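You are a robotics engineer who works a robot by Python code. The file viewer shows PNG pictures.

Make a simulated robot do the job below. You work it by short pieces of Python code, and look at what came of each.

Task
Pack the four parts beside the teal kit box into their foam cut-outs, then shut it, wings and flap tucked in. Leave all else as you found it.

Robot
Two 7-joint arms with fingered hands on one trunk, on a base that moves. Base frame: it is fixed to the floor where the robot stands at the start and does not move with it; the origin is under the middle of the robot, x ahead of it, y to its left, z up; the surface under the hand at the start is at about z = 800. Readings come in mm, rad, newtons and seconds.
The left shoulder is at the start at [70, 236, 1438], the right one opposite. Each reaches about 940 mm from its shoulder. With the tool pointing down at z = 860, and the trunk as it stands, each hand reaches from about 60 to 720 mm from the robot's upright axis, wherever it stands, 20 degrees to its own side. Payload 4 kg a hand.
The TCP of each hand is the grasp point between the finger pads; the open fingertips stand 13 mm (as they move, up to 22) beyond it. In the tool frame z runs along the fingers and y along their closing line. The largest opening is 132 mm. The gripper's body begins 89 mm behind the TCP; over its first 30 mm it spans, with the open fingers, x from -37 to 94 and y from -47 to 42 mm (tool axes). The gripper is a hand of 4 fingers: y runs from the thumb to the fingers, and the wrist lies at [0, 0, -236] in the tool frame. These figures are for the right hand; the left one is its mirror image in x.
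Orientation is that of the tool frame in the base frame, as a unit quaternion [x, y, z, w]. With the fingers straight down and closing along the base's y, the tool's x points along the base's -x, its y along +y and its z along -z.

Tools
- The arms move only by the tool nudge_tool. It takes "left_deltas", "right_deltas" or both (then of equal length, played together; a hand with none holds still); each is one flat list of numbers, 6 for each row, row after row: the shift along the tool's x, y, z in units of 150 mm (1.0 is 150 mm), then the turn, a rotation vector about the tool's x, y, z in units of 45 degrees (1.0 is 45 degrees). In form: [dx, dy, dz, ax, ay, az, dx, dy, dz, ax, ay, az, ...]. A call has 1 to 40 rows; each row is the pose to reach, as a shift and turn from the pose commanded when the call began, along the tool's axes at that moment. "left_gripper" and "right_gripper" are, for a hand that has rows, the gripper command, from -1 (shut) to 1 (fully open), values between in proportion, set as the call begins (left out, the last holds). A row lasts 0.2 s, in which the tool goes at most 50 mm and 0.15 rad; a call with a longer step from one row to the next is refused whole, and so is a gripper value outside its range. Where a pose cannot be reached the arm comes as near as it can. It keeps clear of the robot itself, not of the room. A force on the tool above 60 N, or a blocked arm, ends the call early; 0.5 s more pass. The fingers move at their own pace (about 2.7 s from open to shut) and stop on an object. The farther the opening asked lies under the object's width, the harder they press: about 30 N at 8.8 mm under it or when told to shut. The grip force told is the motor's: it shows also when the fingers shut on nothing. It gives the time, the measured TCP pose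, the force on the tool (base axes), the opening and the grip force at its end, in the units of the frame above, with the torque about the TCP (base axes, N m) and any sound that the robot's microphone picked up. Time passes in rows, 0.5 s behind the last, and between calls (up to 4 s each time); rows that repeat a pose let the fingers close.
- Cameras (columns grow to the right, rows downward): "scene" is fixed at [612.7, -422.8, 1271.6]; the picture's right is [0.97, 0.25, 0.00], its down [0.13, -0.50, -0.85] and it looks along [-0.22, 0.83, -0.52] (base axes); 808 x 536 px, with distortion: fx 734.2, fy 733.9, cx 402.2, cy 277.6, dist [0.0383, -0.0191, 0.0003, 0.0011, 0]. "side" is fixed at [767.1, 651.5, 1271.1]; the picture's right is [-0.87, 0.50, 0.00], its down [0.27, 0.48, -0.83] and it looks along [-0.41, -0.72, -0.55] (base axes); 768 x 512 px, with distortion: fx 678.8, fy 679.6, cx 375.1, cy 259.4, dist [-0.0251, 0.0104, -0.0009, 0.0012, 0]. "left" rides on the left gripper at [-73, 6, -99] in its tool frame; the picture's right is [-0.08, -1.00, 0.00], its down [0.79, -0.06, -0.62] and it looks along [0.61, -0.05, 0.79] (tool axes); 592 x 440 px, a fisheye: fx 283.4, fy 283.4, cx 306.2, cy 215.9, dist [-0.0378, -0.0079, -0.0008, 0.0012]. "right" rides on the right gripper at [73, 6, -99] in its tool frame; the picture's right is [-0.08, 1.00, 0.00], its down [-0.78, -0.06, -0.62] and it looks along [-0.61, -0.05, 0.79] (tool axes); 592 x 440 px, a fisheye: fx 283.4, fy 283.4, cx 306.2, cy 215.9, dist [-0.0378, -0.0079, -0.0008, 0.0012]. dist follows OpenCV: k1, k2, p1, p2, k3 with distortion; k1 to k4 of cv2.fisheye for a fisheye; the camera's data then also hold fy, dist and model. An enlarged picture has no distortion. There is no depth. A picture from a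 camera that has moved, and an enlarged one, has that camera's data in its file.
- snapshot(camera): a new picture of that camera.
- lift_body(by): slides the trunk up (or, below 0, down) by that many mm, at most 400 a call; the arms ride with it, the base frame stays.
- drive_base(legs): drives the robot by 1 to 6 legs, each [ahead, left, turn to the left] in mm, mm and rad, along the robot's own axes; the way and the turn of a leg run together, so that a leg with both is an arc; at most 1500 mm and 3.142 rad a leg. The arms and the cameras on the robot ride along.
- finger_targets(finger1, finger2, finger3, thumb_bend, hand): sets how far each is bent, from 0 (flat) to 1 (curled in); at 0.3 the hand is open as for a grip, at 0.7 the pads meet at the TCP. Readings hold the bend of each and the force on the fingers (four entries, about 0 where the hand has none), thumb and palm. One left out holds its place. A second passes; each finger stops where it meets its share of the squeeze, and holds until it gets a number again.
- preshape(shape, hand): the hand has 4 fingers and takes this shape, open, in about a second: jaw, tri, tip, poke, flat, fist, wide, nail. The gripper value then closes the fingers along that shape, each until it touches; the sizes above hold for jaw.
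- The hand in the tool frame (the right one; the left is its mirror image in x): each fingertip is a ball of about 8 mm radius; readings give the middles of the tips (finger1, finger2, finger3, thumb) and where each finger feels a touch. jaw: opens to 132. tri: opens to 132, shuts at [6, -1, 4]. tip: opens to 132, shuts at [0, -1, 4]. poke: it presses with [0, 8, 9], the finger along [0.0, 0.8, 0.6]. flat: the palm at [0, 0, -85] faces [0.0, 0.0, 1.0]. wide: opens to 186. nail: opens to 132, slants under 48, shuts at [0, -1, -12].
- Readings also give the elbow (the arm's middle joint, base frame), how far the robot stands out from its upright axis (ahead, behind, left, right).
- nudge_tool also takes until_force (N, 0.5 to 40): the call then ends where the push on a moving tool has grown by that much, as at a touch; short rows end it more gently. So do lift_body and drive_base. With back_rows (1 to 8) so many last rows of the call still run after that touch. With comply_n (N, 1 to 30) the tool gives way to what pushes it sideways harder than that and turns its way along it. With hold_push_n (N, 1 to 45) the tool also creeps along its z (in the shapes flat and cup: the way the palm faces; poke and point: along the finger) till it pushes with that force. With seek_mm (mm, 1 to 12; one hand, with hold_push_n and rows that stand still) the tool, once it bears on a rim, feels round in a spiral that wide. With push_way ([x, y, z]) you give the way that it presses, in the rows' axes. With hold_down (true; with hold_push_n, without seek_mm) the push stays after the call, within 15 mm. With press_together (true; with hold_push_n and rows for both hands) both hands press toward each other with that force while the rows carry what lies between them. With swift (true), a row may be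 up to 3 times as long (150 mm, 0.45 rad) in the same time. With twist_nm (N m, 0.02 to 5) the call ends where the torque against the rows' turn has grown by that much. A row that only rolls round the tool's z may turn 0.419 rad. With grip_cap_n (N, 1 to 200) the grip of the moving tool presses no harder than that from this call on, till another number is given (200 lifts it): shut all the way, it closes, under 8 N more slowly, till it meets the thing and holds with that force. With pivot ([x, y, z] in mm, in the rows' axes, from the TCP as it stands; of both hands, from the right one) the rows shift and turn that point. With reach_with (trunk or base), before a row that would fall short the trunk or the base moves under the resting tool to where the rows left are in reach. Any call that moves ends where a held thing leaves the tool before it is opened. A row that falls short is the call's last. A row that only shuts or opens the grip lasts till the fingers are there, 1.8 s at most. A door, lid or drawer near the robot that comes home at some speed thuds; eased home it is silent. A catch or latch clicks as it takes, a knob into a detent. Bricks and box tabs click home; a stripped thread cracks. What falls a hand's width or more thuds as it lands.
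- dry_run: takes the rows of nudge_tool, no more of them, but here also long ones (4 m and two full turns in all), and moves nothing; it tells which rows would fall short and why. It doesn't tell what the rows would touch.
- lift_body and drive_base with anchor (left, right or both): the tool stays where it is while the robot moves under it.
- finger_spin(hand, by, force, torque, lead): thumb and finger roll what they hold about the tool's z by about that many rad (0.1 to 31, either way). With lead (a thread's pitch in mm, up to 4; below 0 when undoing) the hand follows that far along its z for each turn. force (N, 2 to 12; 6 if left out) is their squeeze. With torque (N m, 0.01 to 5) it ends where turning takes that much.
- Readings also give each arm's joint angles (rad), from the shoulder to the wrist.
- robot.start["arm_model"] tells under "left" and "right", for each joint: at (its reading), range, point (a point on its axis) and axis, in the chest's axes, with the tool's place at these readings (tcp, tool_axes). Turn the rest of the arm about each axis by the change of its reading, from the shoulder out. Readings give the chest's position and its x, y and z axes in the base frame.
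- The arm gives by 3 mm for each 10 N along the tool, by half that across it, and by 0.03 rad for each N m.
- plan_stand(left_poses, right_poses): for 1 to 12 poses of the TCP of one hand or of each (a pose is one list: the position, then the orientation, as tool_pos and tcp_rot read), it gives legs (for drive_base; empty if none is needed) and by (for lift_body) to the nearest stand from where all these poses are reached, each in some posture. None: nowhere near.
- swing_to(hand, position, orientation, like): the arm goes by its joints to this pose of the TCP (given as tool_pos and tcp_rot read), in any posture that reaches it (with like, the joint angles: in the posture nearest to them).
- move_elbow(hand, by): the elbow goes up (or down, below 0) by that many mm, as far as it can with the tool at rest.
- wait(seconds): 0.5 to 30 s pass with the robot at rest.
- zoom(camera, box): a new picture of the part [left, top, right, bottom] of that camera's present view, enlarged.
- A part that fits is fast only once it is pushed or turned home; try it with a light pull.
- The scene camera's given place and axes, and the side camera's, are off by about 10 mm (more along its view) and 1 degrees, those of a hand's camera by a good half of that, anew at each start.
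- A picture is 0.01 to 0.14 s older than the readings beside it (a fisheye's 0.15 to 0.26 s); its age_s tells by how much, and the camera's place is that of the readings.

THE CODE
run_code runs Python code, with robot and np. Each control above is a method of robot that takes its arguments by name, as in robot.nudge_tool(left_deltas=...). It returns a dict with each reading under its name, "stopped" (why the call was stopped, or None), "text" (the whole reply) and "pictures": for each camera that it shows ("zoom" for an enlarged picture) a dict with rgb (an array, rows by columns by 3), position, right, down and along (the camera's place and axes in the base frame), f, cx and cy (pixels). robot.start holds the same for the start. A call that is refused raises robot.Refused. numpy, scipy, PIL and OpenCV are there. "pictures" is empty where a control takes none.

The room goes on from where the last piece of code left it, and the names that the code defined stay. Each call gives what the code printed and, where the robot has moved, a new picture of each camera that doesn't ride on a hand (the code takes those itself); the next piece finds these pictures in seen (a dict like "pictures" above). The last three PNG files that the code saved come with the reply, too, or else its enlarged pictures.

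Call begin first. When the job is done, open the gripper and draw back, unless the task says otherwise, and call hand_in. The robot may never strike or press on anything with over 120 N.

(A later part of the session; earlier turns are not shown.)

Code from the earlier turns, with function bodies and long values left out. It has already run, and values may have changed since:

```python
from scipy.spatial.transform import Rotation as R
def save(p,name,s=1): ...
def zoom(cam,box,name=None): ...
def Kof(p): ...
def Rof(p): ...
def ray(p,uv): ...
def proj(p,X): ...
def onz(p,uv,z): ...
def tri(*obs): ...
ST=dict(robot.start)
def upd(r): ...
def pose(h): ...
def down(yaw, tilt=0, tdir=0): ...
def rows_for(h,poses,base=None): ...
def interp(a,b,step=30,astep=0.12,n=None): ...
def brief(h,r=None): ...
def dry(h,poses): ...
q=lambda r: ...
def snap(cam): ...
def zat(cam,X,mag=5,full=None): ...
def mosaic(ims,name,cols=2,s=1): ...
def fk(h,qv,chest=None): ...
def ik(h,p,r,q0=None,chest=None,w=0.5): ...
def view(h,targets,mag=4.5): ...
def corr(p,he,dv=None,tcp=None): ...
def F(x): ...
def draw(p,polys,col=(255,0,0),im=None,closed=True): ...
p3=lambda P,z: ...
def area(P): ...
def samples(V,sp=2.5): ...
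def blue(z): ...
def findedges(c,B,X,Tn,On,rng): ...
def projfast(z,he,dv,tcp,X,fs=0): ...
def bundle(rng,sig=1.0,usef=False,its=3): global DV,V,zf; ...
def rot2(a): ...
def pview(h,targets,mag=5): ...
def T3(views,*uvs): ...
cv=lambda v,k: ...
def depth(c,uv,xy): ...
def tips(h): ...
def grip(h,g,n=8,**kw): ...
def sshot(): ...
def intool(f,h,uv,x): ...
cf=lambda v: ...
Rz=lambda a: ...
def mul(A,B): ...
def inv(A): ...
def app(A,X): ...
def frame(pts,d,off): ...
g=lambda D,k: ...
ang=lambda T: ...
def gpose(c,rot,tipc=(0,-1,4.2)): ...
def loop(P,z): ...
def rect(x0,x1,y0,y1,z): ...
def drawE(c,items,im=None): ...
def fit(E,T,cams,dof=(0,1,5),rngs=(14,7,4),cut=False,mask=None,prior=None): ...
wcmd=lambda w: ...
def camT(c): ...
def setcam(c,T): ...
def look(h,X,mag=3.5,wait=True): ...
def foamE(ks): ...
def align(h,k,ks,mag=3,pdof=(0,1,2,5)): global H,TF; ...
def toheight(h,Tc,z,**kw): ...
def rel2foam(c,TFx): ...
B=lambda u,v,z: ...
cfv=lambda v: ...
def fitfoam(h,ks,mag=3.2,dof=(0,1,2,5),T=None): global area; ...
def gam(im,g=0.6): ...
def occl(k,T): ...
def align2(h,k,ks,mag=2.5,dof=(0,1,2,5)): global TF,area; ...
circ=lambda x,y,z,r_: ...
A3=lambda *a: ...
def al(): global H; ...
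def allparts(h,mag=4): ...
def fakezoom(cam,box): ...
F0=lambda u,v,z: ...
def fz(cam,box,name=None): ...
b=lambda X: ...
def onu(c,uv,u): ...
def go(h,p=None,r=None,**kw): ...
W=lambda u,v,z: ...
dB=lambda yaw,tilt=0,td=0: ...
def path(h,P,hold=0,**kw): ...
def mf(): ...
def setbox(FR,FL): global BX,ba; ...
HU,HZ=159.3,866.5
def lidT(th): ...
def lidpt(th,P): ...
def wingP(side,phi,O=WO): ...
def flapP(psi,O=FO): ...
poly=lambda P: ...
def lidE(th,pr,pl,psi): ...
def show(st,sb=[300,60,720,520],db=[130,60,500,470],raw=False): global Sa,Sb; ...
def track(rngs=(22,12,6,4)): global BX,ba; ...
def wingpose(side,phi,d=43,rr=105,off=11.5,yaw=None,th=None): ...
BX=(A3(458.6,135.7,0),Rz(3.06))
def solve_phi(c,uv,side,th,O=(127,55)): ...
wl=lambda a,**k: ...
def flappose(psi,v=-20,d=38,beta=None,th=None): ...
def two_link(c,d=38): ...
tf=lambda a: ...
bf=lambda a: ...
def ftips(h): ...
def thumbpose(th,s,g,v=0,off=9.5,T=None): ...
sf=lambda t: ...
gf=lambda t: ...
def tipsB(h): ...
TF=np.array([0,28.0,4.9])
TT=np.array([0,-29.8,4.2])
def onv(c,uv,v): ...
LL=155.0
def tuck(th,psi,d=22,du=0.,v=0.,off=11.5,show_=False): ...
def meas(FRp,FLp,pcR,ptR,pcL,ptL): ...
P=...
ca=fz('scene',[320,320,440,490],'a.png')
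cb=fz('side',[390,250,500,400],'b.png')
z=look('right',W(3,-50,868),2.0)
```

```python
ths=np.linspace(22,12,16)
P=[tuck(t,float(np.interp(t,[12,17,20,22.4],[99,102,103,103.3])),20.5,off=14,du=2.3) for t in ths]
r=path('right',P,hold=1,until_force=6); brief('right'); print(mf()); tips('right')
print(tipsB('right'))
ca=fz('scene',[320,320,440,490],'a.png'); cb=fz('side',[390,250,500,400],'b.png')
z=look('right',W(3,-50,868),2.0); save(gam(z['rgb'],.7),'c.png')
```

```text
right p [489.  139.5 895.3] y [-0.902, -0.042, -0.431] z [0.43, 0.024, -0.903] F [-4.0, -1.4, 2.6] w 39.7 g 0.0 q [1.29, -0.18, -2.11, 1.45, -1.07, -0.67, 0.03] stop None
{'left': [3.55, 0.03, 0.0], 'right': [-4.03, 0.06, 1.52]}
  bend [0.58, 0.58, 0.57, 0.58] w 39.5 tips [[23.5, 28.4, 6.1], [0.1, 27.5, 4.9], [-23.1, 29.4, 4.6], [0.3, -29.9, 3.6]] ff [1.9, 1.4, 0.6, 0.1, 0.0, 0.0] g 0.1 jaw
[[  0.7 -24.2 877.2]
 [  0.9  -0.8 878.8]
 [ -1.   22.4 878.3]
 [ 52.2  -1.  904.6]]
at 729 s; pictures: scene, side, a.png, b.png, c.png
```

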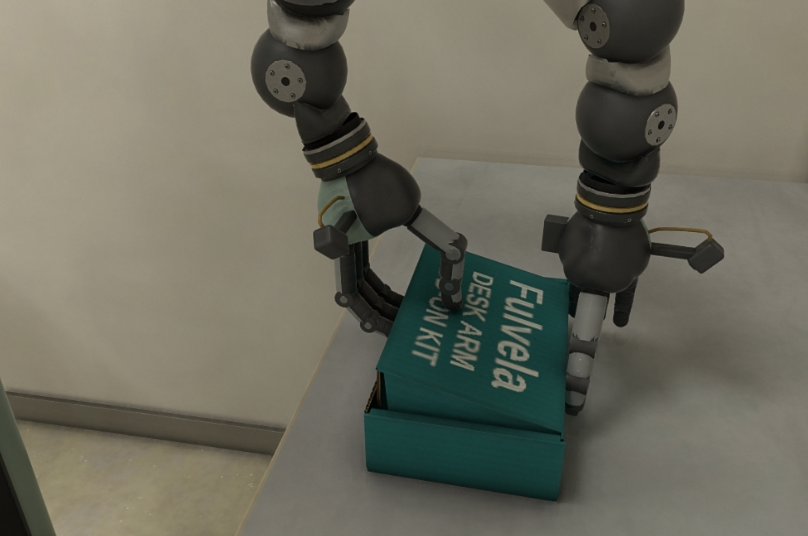

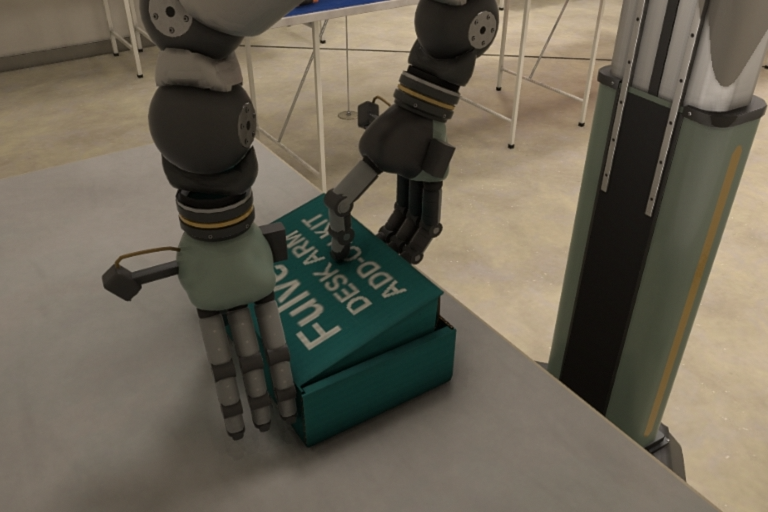

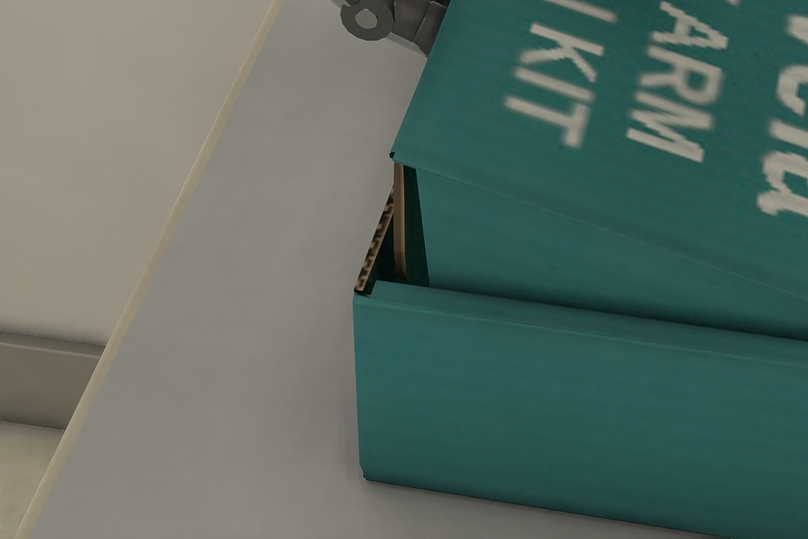

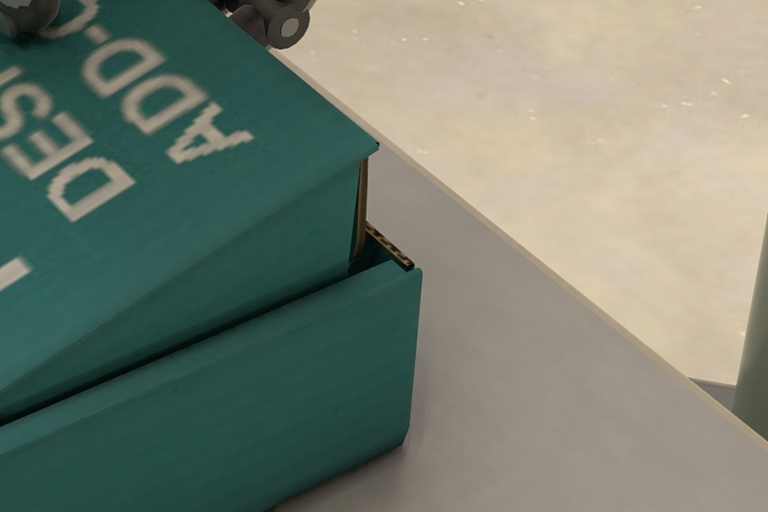

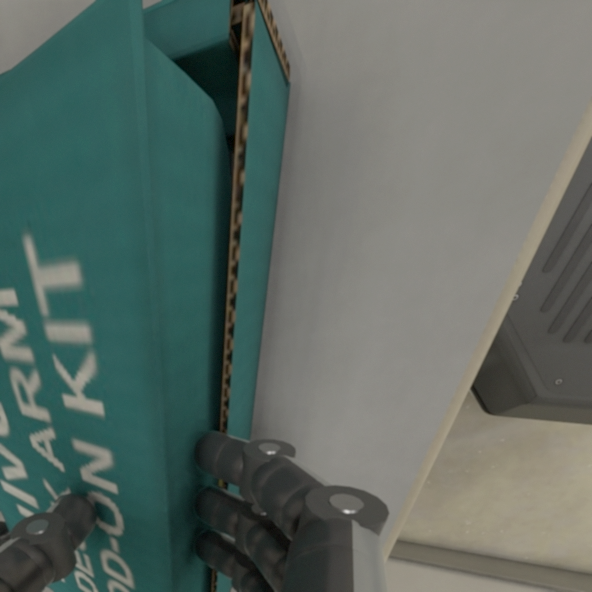

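```python
p0,r0=pose('right')
p1,r1=thumbpose(12,126,20,off=10.5)
P=[(p0+(p1-p0)*s, R.from_rotvec((r1*r0.inv()).as_rotvec()*s)*r0) for s in np.linspace(0,1,7)[1:]]
r=path('right',P,hold=1); brief('right'); print(mf()); print(tipsB('right'))
for a0,a1,g0,g1 in((12,8.5,20,12),(8.5,5,12,5)):
    P=[thumbpose(t,s,g) for t,s,g in zip(np.linspace(a0,a1,6)[1:],np.linspace(126 if a0==12 else 131,131 if a0==12 else 135,6)[1:],np.linspace(g0,g1,6)[1:])]
    r=path('right',P,hold=1,until_force=8); brief('right'); print([l for l in r['text'].split('\n') if 'sound' in l or 'heard' in l]); print(mf()); print(tipsB('right')[3])
    if r['stopped']: break
ca=fz('scene',[320,320,440,490],'a.png'); cb=fz('side',[390,250,500,400],'b.png')
z=look('right',W(3,-50,868),2.0); save(gam(z['rgb'],.7),'c.png')
```

```text
right p [475.1 139.3 895.4] y [-0.937, -0.043, -0.347] z [0.346, 0.015, -0.938] F [2.4, 0.3, 0.7] w 41.4 g 0.1 q [1.29, -0.16, -2.07, 1.45, -1.1, -0.58, 0.02] stop None
{'left': [0.1, 0.22, 0.1], 'right': [1.66, -0.16, 1.72]}
[[-14.6 -22.  881.4]
 [-14.6  -0.1 881.3]
 [-14.7  23.2 881.2]
 [ 38.2   0.2 901.6]]
right p [466.7 140.  893.2] y [-0.977, -0.044, -0.207] z [0.207, 0.015, -0.978] F [1.5, -0.8, 1.8] w 40.5 g 0.0 q [1.29, -0.14, -2.02, 1.4, -1.1, -0.43, -0.06] stop None
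[]
{'left': [0.21, -0.1, 0.2], 'right': [1.23, -0.11, 1.48]}
[ 31.5   1.  896.2]
right p [462.  137.6 891.2] y [-0.995, -0.041, -0.089] z [0.089, -0.002, -0.996] F [-0.3, -0.9, 1.5] w 39.9 g 0.0 q [1.27, -0.14, -1.99, 1.32, -1.13, -0.29, -0.13] stop None
[]
{'left': [0.14, 0.1, 0.26], 'right': [-0.01, -0.41, 1.46]}
[ 25.4  -2.1 889.7]
at 739 s; pictures: scene, side, a.png, b.png, c.png
```

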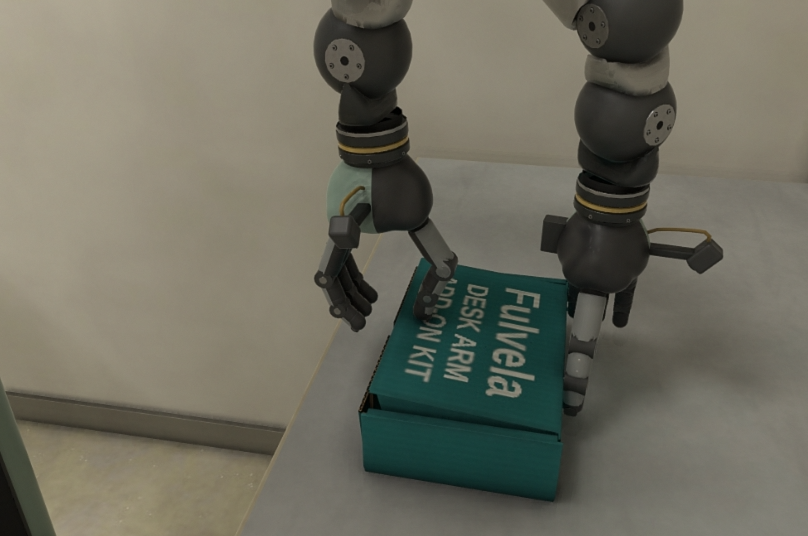

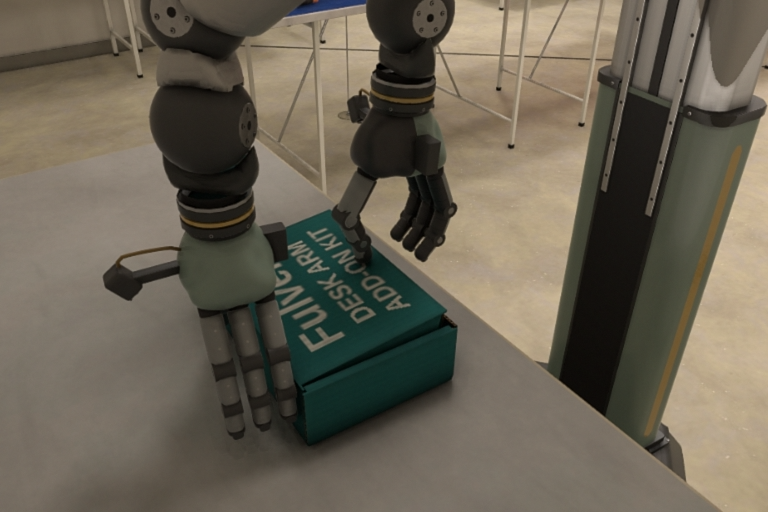

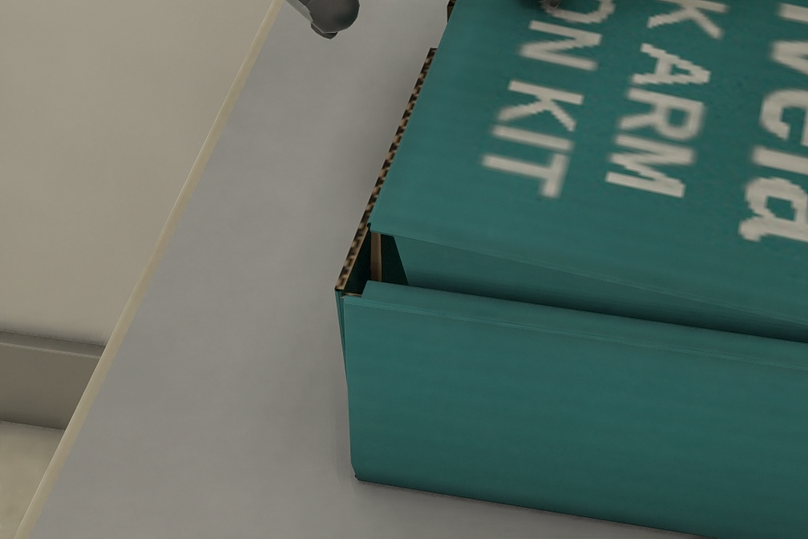

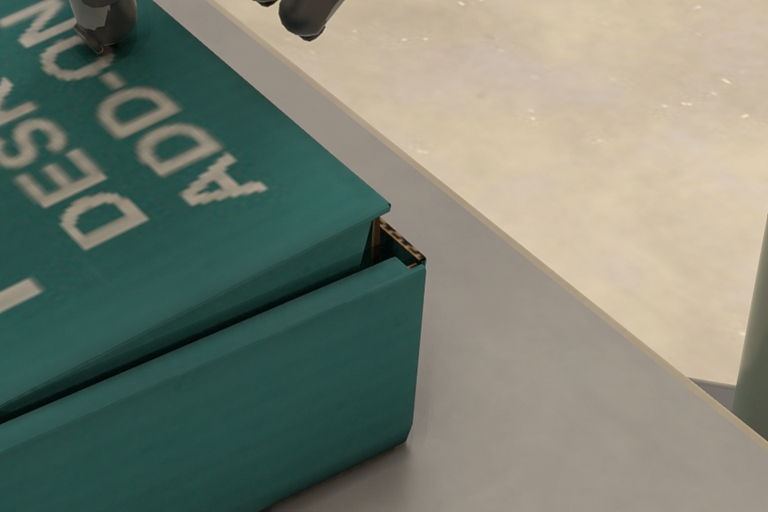

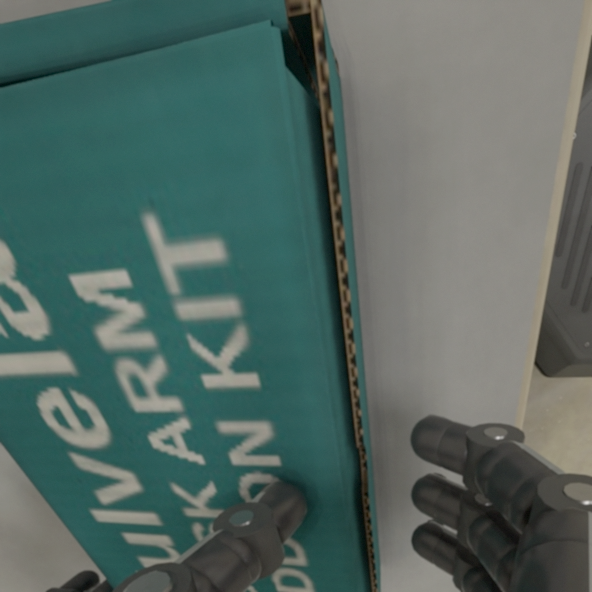

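```python
def snd(r): return [l for l in r['text'].split('\n') if any(k in l.lower() for k in ('sound','heard','click','thud','micro'))]
for a0,a1 in((5,2.5),(2.5,0.5),(0.5,-1)):
    P=[thumbpose(t,135,5) for t in np.linspace(a0,a1,6)[1:]]
    r=path('right',P,hold=1,until_force=7); print(a1,r['stopped'],snd(r)); print(mf(),tipsB('right')[3])
    if r['stopped']: break
ca=fz('scene',[320,320,440,490],'a.png'); cb=fz('side',[390,250,500,400],'b.png')
z=look('right',W(3,-50,868),2.0); save(gam(z['rgb'],.7),'c.png')
```

```text
2.5 None []
{'left': [0.23, -0.14, 0.01], 'right': [0.07, -0.57, 1.27]} [ 24.3   1.8 880.8]
0.5 None []
{'left': [0.24, -0.02, 0.0], 'right': [-0.35, -0.09, 0.96]} [ 25.3  -0.7 878.9]
-1 None []
{'left': [0.22, 0.03, -0.02], 'right': [0.03, -0.25, 0.92]} [ 24.8  -0.5 873.5]
at 749 s; pictures: scene, side, a.png, b.png, c.png
```

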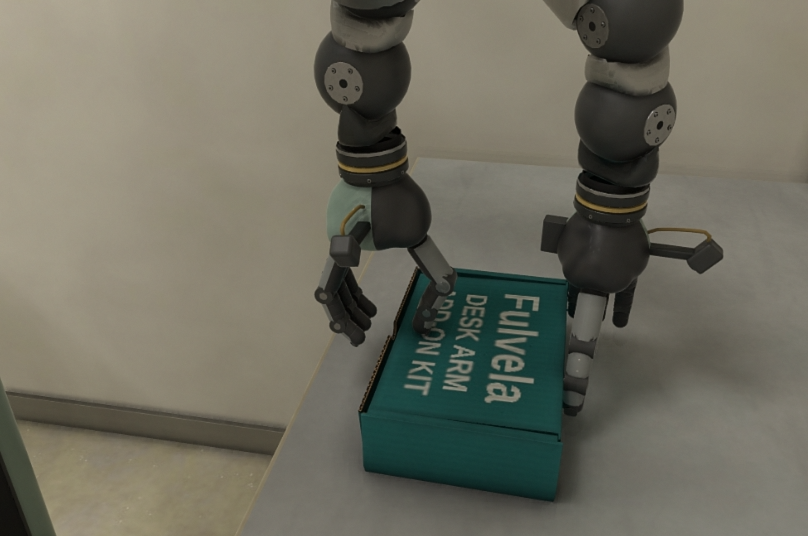

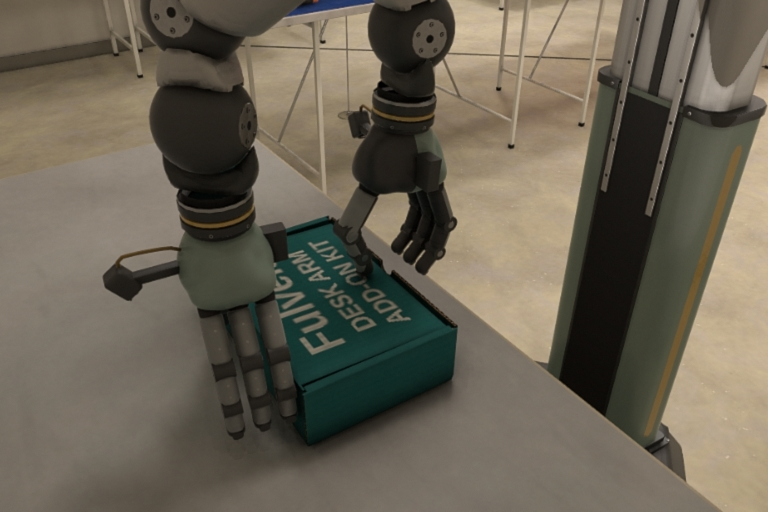

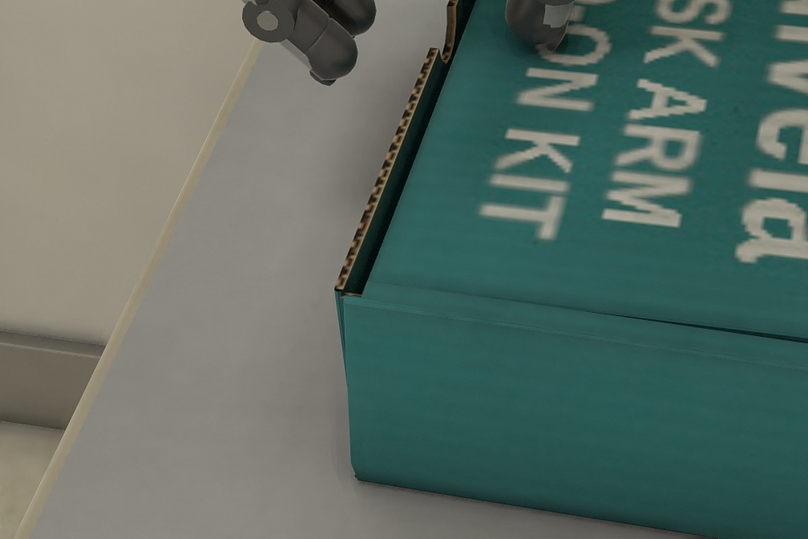

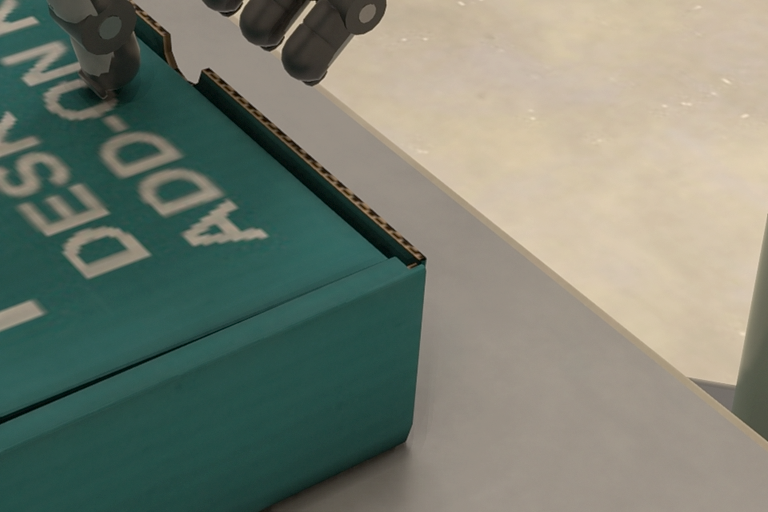

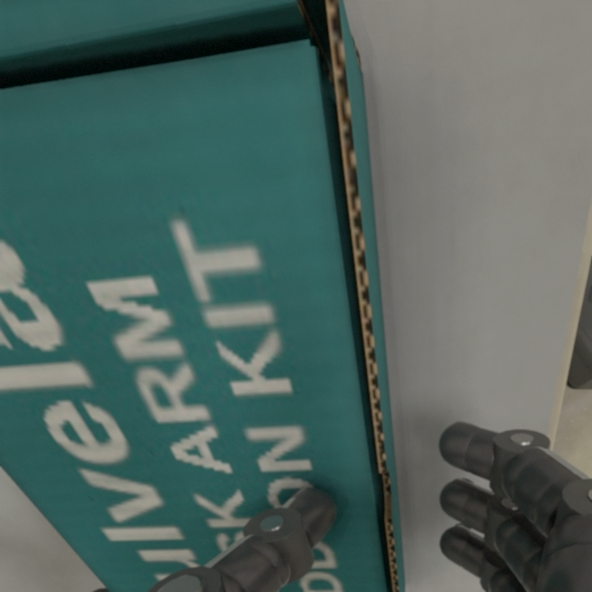

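```python
for a0,a1 in((-1,1),(1,4),(4,9)):
    P=[thumbpose(t,135,5) for t in np.linspace(a0,a1,6)[1:]]
    r=path('right',P,hold=1); print(a1,r['stopped'],snd(r)); print(mf(),tipsB('right')[3],ST['right_finger forces'])
ca=fz('scene',[320,320,440,490],'a.png'); cb=fz('side',[390,250,500,400],'b.png')
z=look('right',W(3,-50,868),2.0); save(gam(z['rgb'],.7),'c.png')
```

```text
1 None []
{'left': [0.05, -0.06, -0.07], 'right': [-0.15, 0.09, -0.22]} [ 24.3  -0.  878.7] [0.1, 0.0, 0.1, 0.0, 0.1, 0.0]
4 None []
{'left': [0.13, 0.06, -0.07], 'right': [-0.02, 0.11, -0.21]} [ 25.6   0.6 885.5] [0.0, 0.0, 0.1, 0.0, 0.0, 0.0]
9 None []
{'left': [-0.05, -0.03, -0.09], 'right': [-0.07, -0.01, -0.08]} [ 29.2   1.2 900.1] [0.0, 0.0, 0.1, 0.0, 0.0, 0.0]
at 758 s; pictures: scene, side, a.png, b.png, c.png
```

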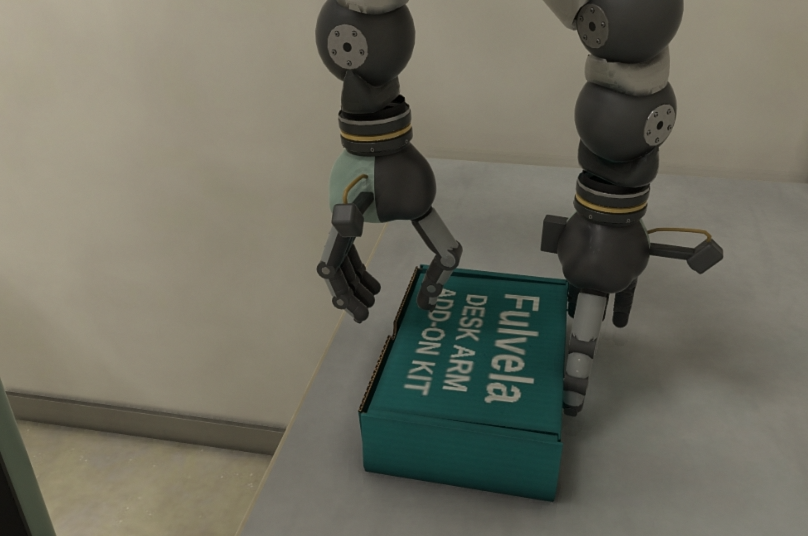

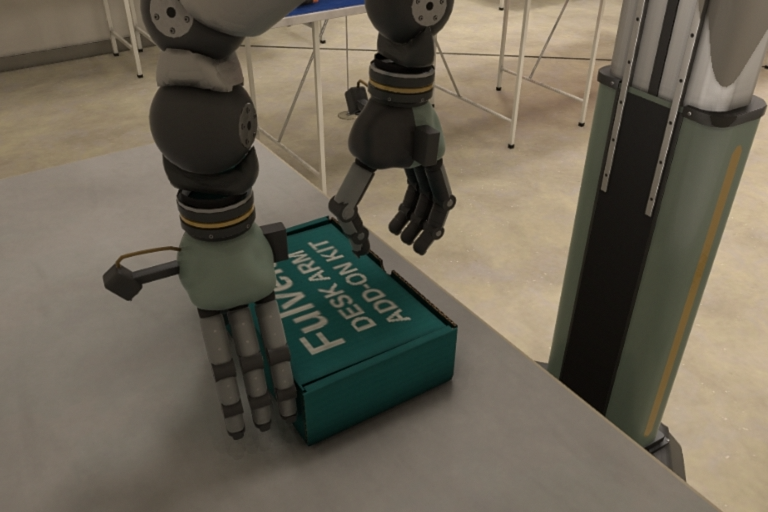

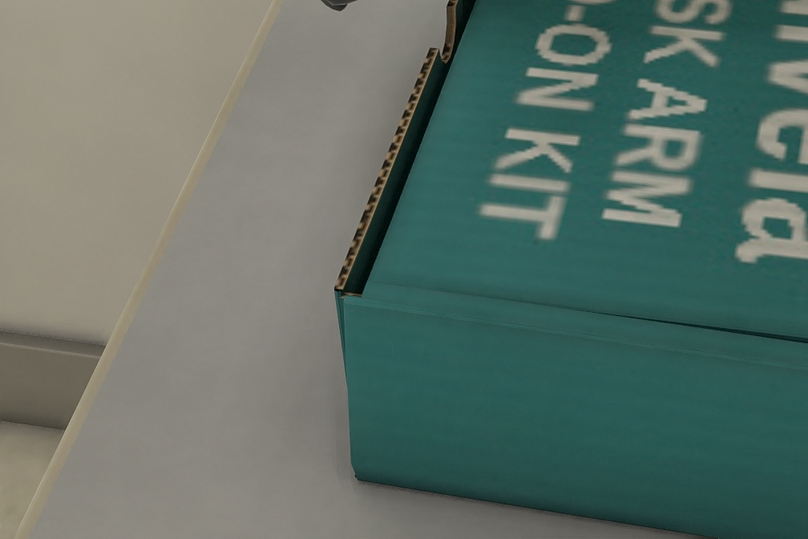

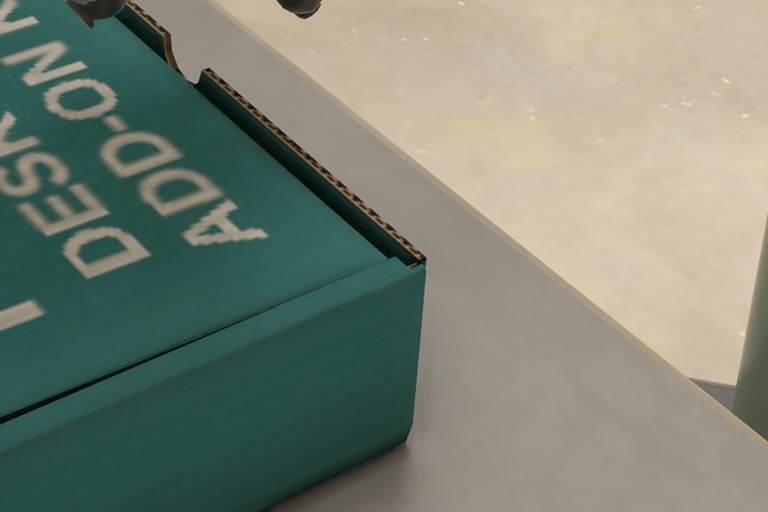

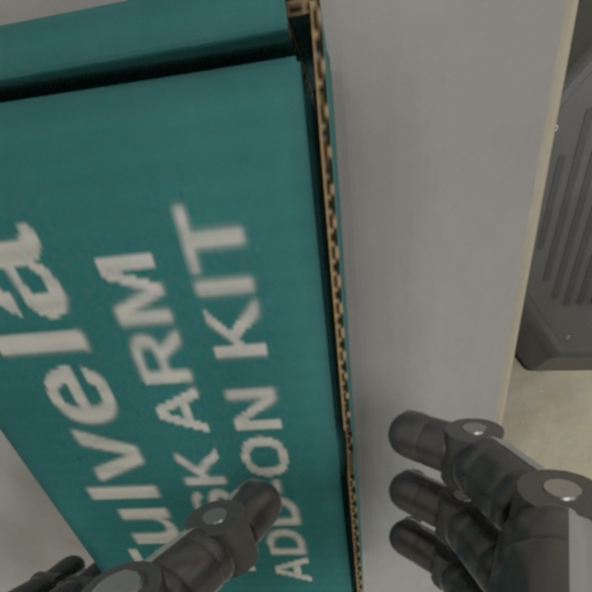

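```python
p,r_=pose('left'); go('left',p+BX[1].apply([18,0,0]),r_,step=6,quiet=True)
p,r_=pose('left'); go('left',p+[0,0,130],r_,step=25,quiet=True)
go('left',W(120,290,1010),dB(10))
p,r_=pose('right'); go('right',p+[0,0,70],r_,quiet=True)
go('right',W(40,0,1040),dB(90,5,0),grip=1.0,hold=6)
r=upd(robot.wait(seconds=10)); print(snd(r))
ca=fz('scene',[330,245,600,510],'a.png'); cb=fz('side',[190,200,480,460],'b.png')
z=look('right',W(70,0,864),1.3); save(gam(z['rgb'],.7),'c.png')
```

```text
left p [ 570.2  435.  1009. ] y [-0.213, 0.977, -0.002] z [-0.002, -0.002, -1.0] F [1.0, 0.9, 0.3] w 132.0 g 0.0 q [1.6, 0.94, -1.98, 1.5, -1.18, 0.04, -2.36] stop None
right p [ 504.7  140.9 1039.8] y [-0.996, -0.041, -0.082] z [0.082, 0.005, -0.997] F [0.9, -0.1, -0.9] w 131.6 g 0.1 q [1.6, -0.1, -1.89, 1.47, -1.24, -0.02, -0.04] stop None
[]
at 777 s; pictures: scene, side, a.png, b.png, c.png
```

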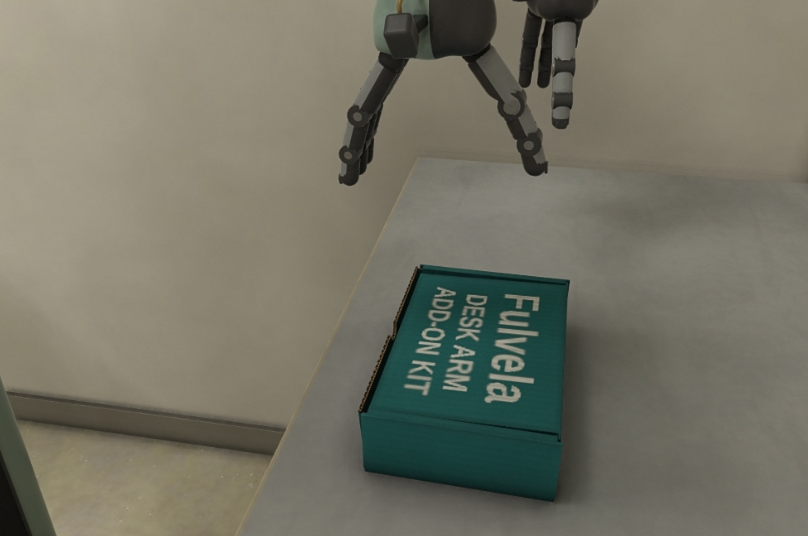

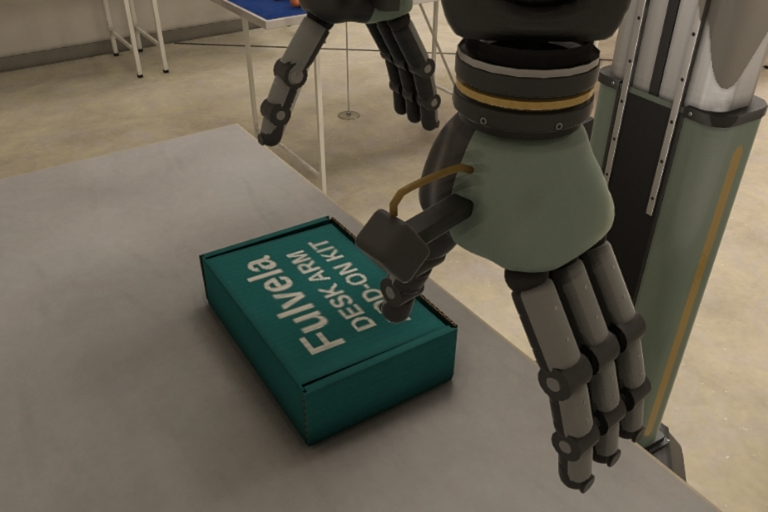

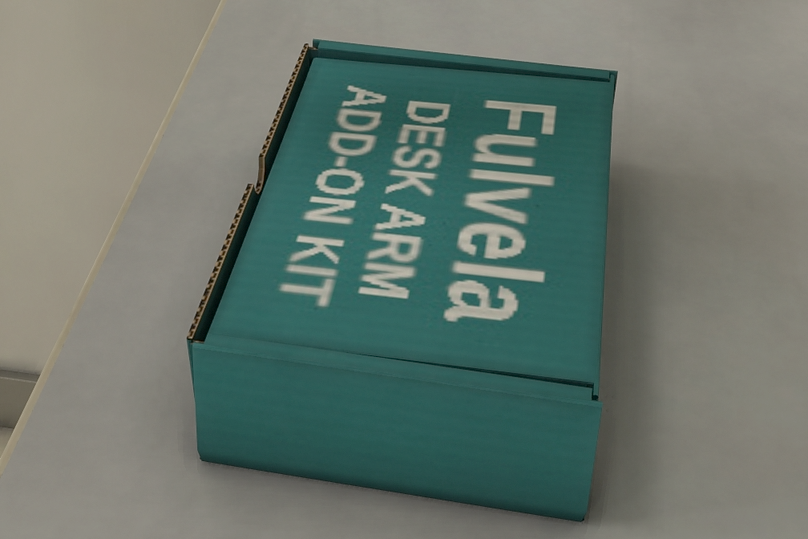

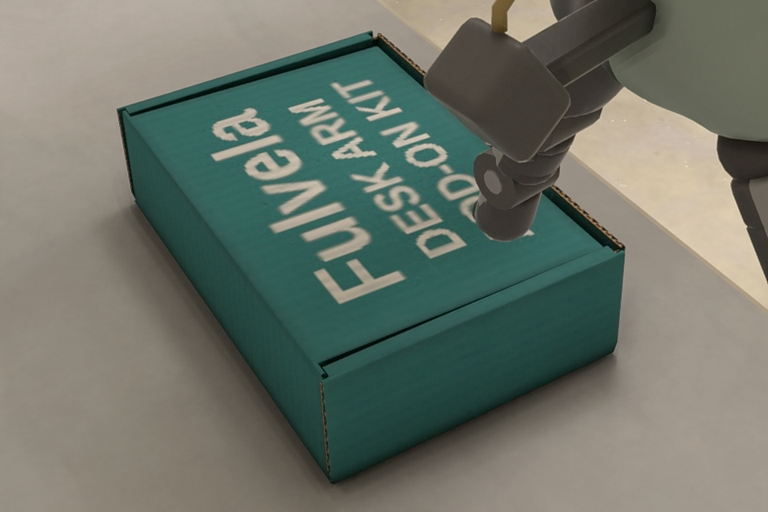

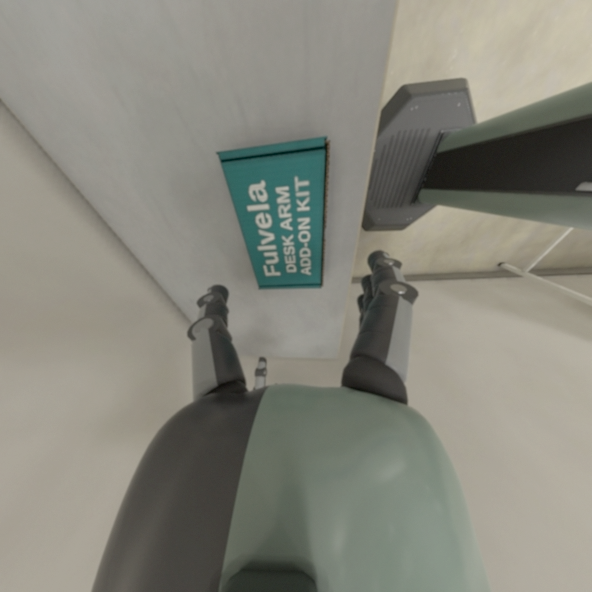

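```python
for nm,pa,pb in(('F top',(556,106),(339,303)),('F foot',(486,100),(405,279)),('T foot',(280,291),(370,80)),('T bar',(327,306),(331,85)),('M foot',(358,295),(322,99)),('BL rim',(617,71),(327,378)),('BR rim',(601,402),(118,109))):
    X,e=tri((ca,pa),(cb,pb)); print(nm,b(X).round(1),e)
go('left',W(-20,300,1040),dB(20),quiet=True)
go('right',W(-10,-170,1060),dB(60,0,0),quiet=True); brief('right'); brief('left')
s0=robot.start['pictures']; n1=robot.snapshot(camera='scene')['pictures']['scene']['rgb']; n2=robot.snapshot(camera='side')['pictures']['side']['rgb']
save(np.hstack([s0['scene']['rgb'],n1]),'a.png'); save(np.hstack([s0['side']['rgb'],n2]),'b.png')
cb=fz('side',[190,200,480,460],'c.png')
```

```text
F top [130.   83.  864.6] [0.7, 0.7]
F foot [ 95.5  83.2 863.2] [0.2, 0.2]
T foot [ 24.3 -81.4 860.4] [0.6, 0.6]
T bar [ 45.9 -87.8 861.2] [0.5, 0.5]
M foot [ 57.  -77.6 860.9] [0.7, 0.7]
BL rim [157.8 122.9 865.4] [2.0, 2.0]
BR rim [ 158.7 -124.6  864.4] [1.0, 1.0]
right p [ 462.8  -32.4 1058.3] y [-0.887, 0.461, -0.004] z [0.004, 0.0, -1.0] F [0.6, -1.2, 0.4] w 131.7 g 0.0 q [1.69, 0.38, -1.94, 1.98, -1.23, -0.03, 0.48] stop None
left p [ 433.3  435.3 1039.6] y [-0.384, 0.923, -0.005] z [0.007, -0.003, -1.0] F [0.7, 0.1, -0.4] w 132.0 g 0.1 q [1.65, 1.31, -1.96, 2.05, -1.27, -0.13, -2.03] stop None
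at 780 s; pictures: scene, side, a.png, b.png, c.png
```

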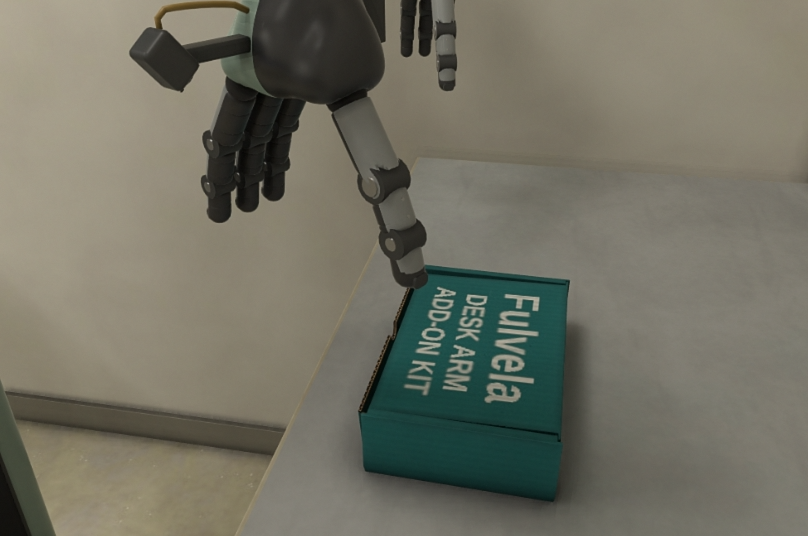

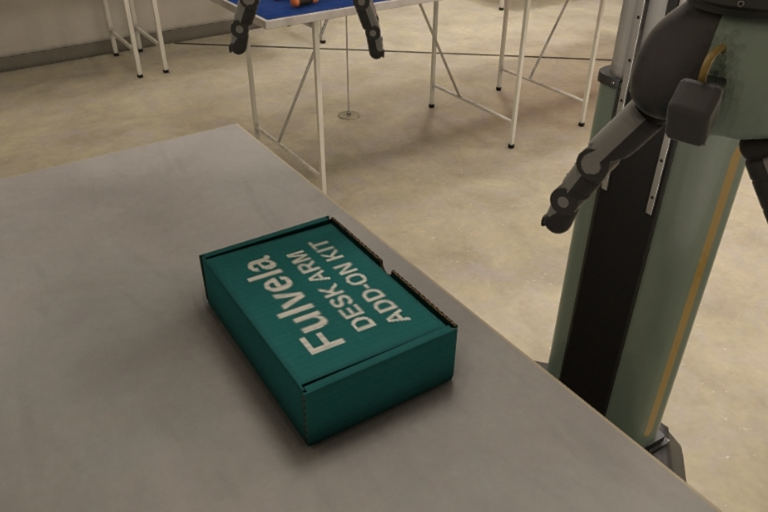

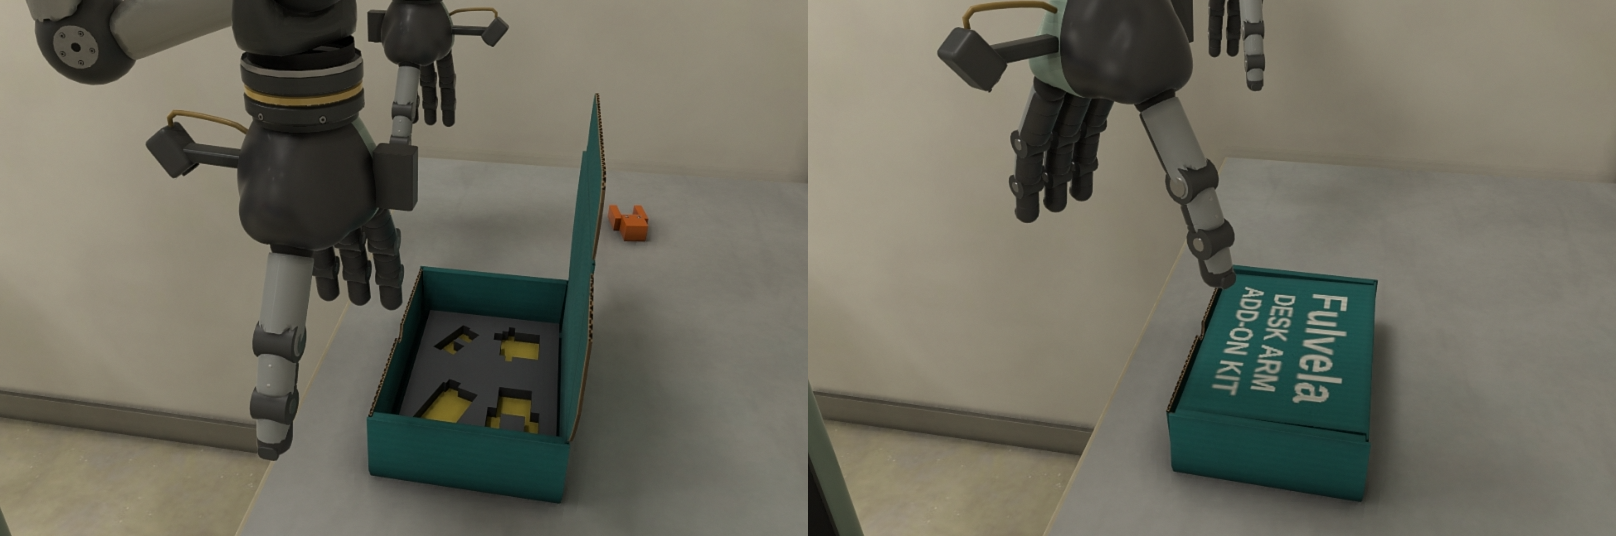

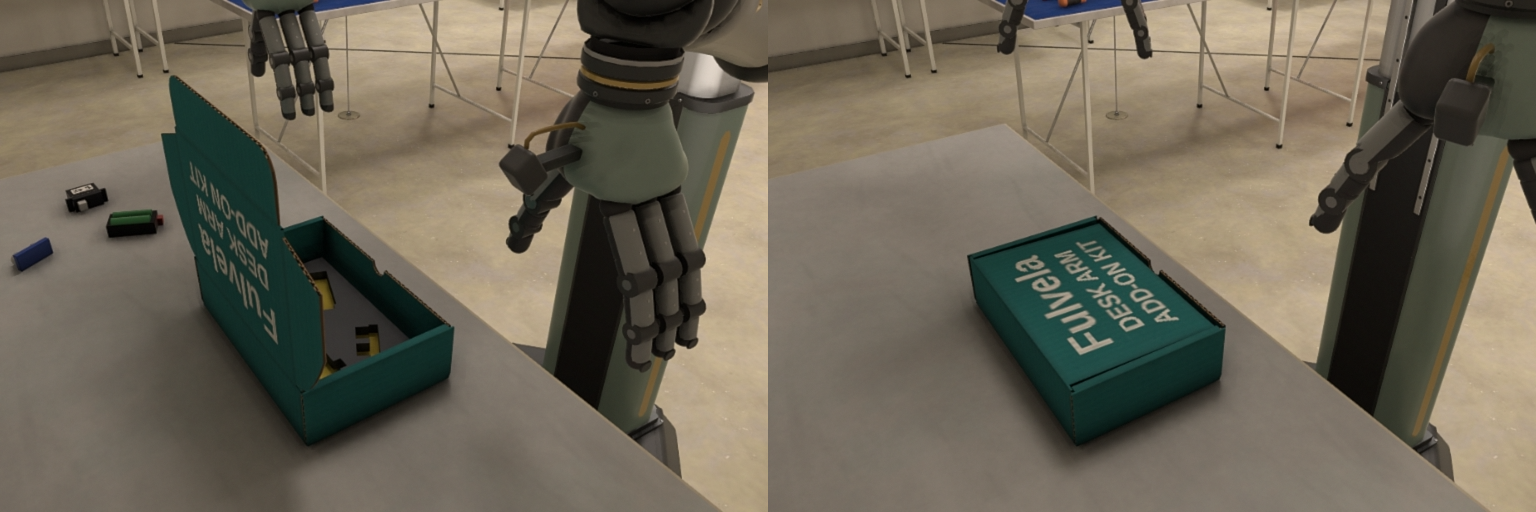

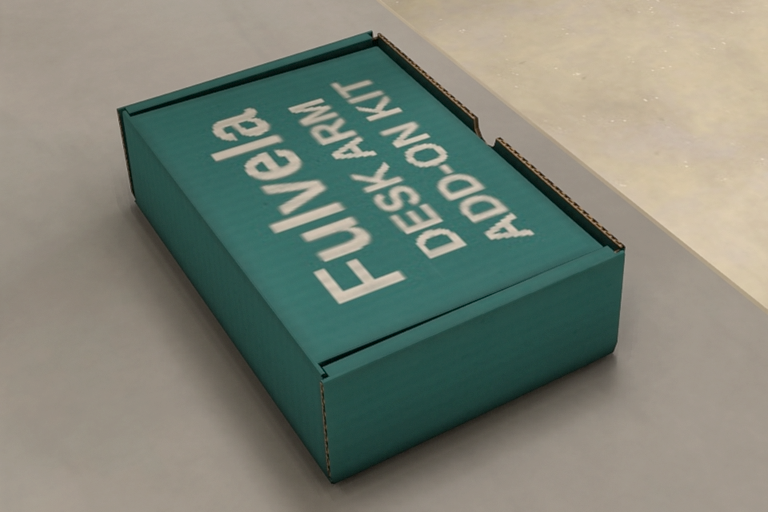

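Request:
hand_in()

```text
Handed in.
```

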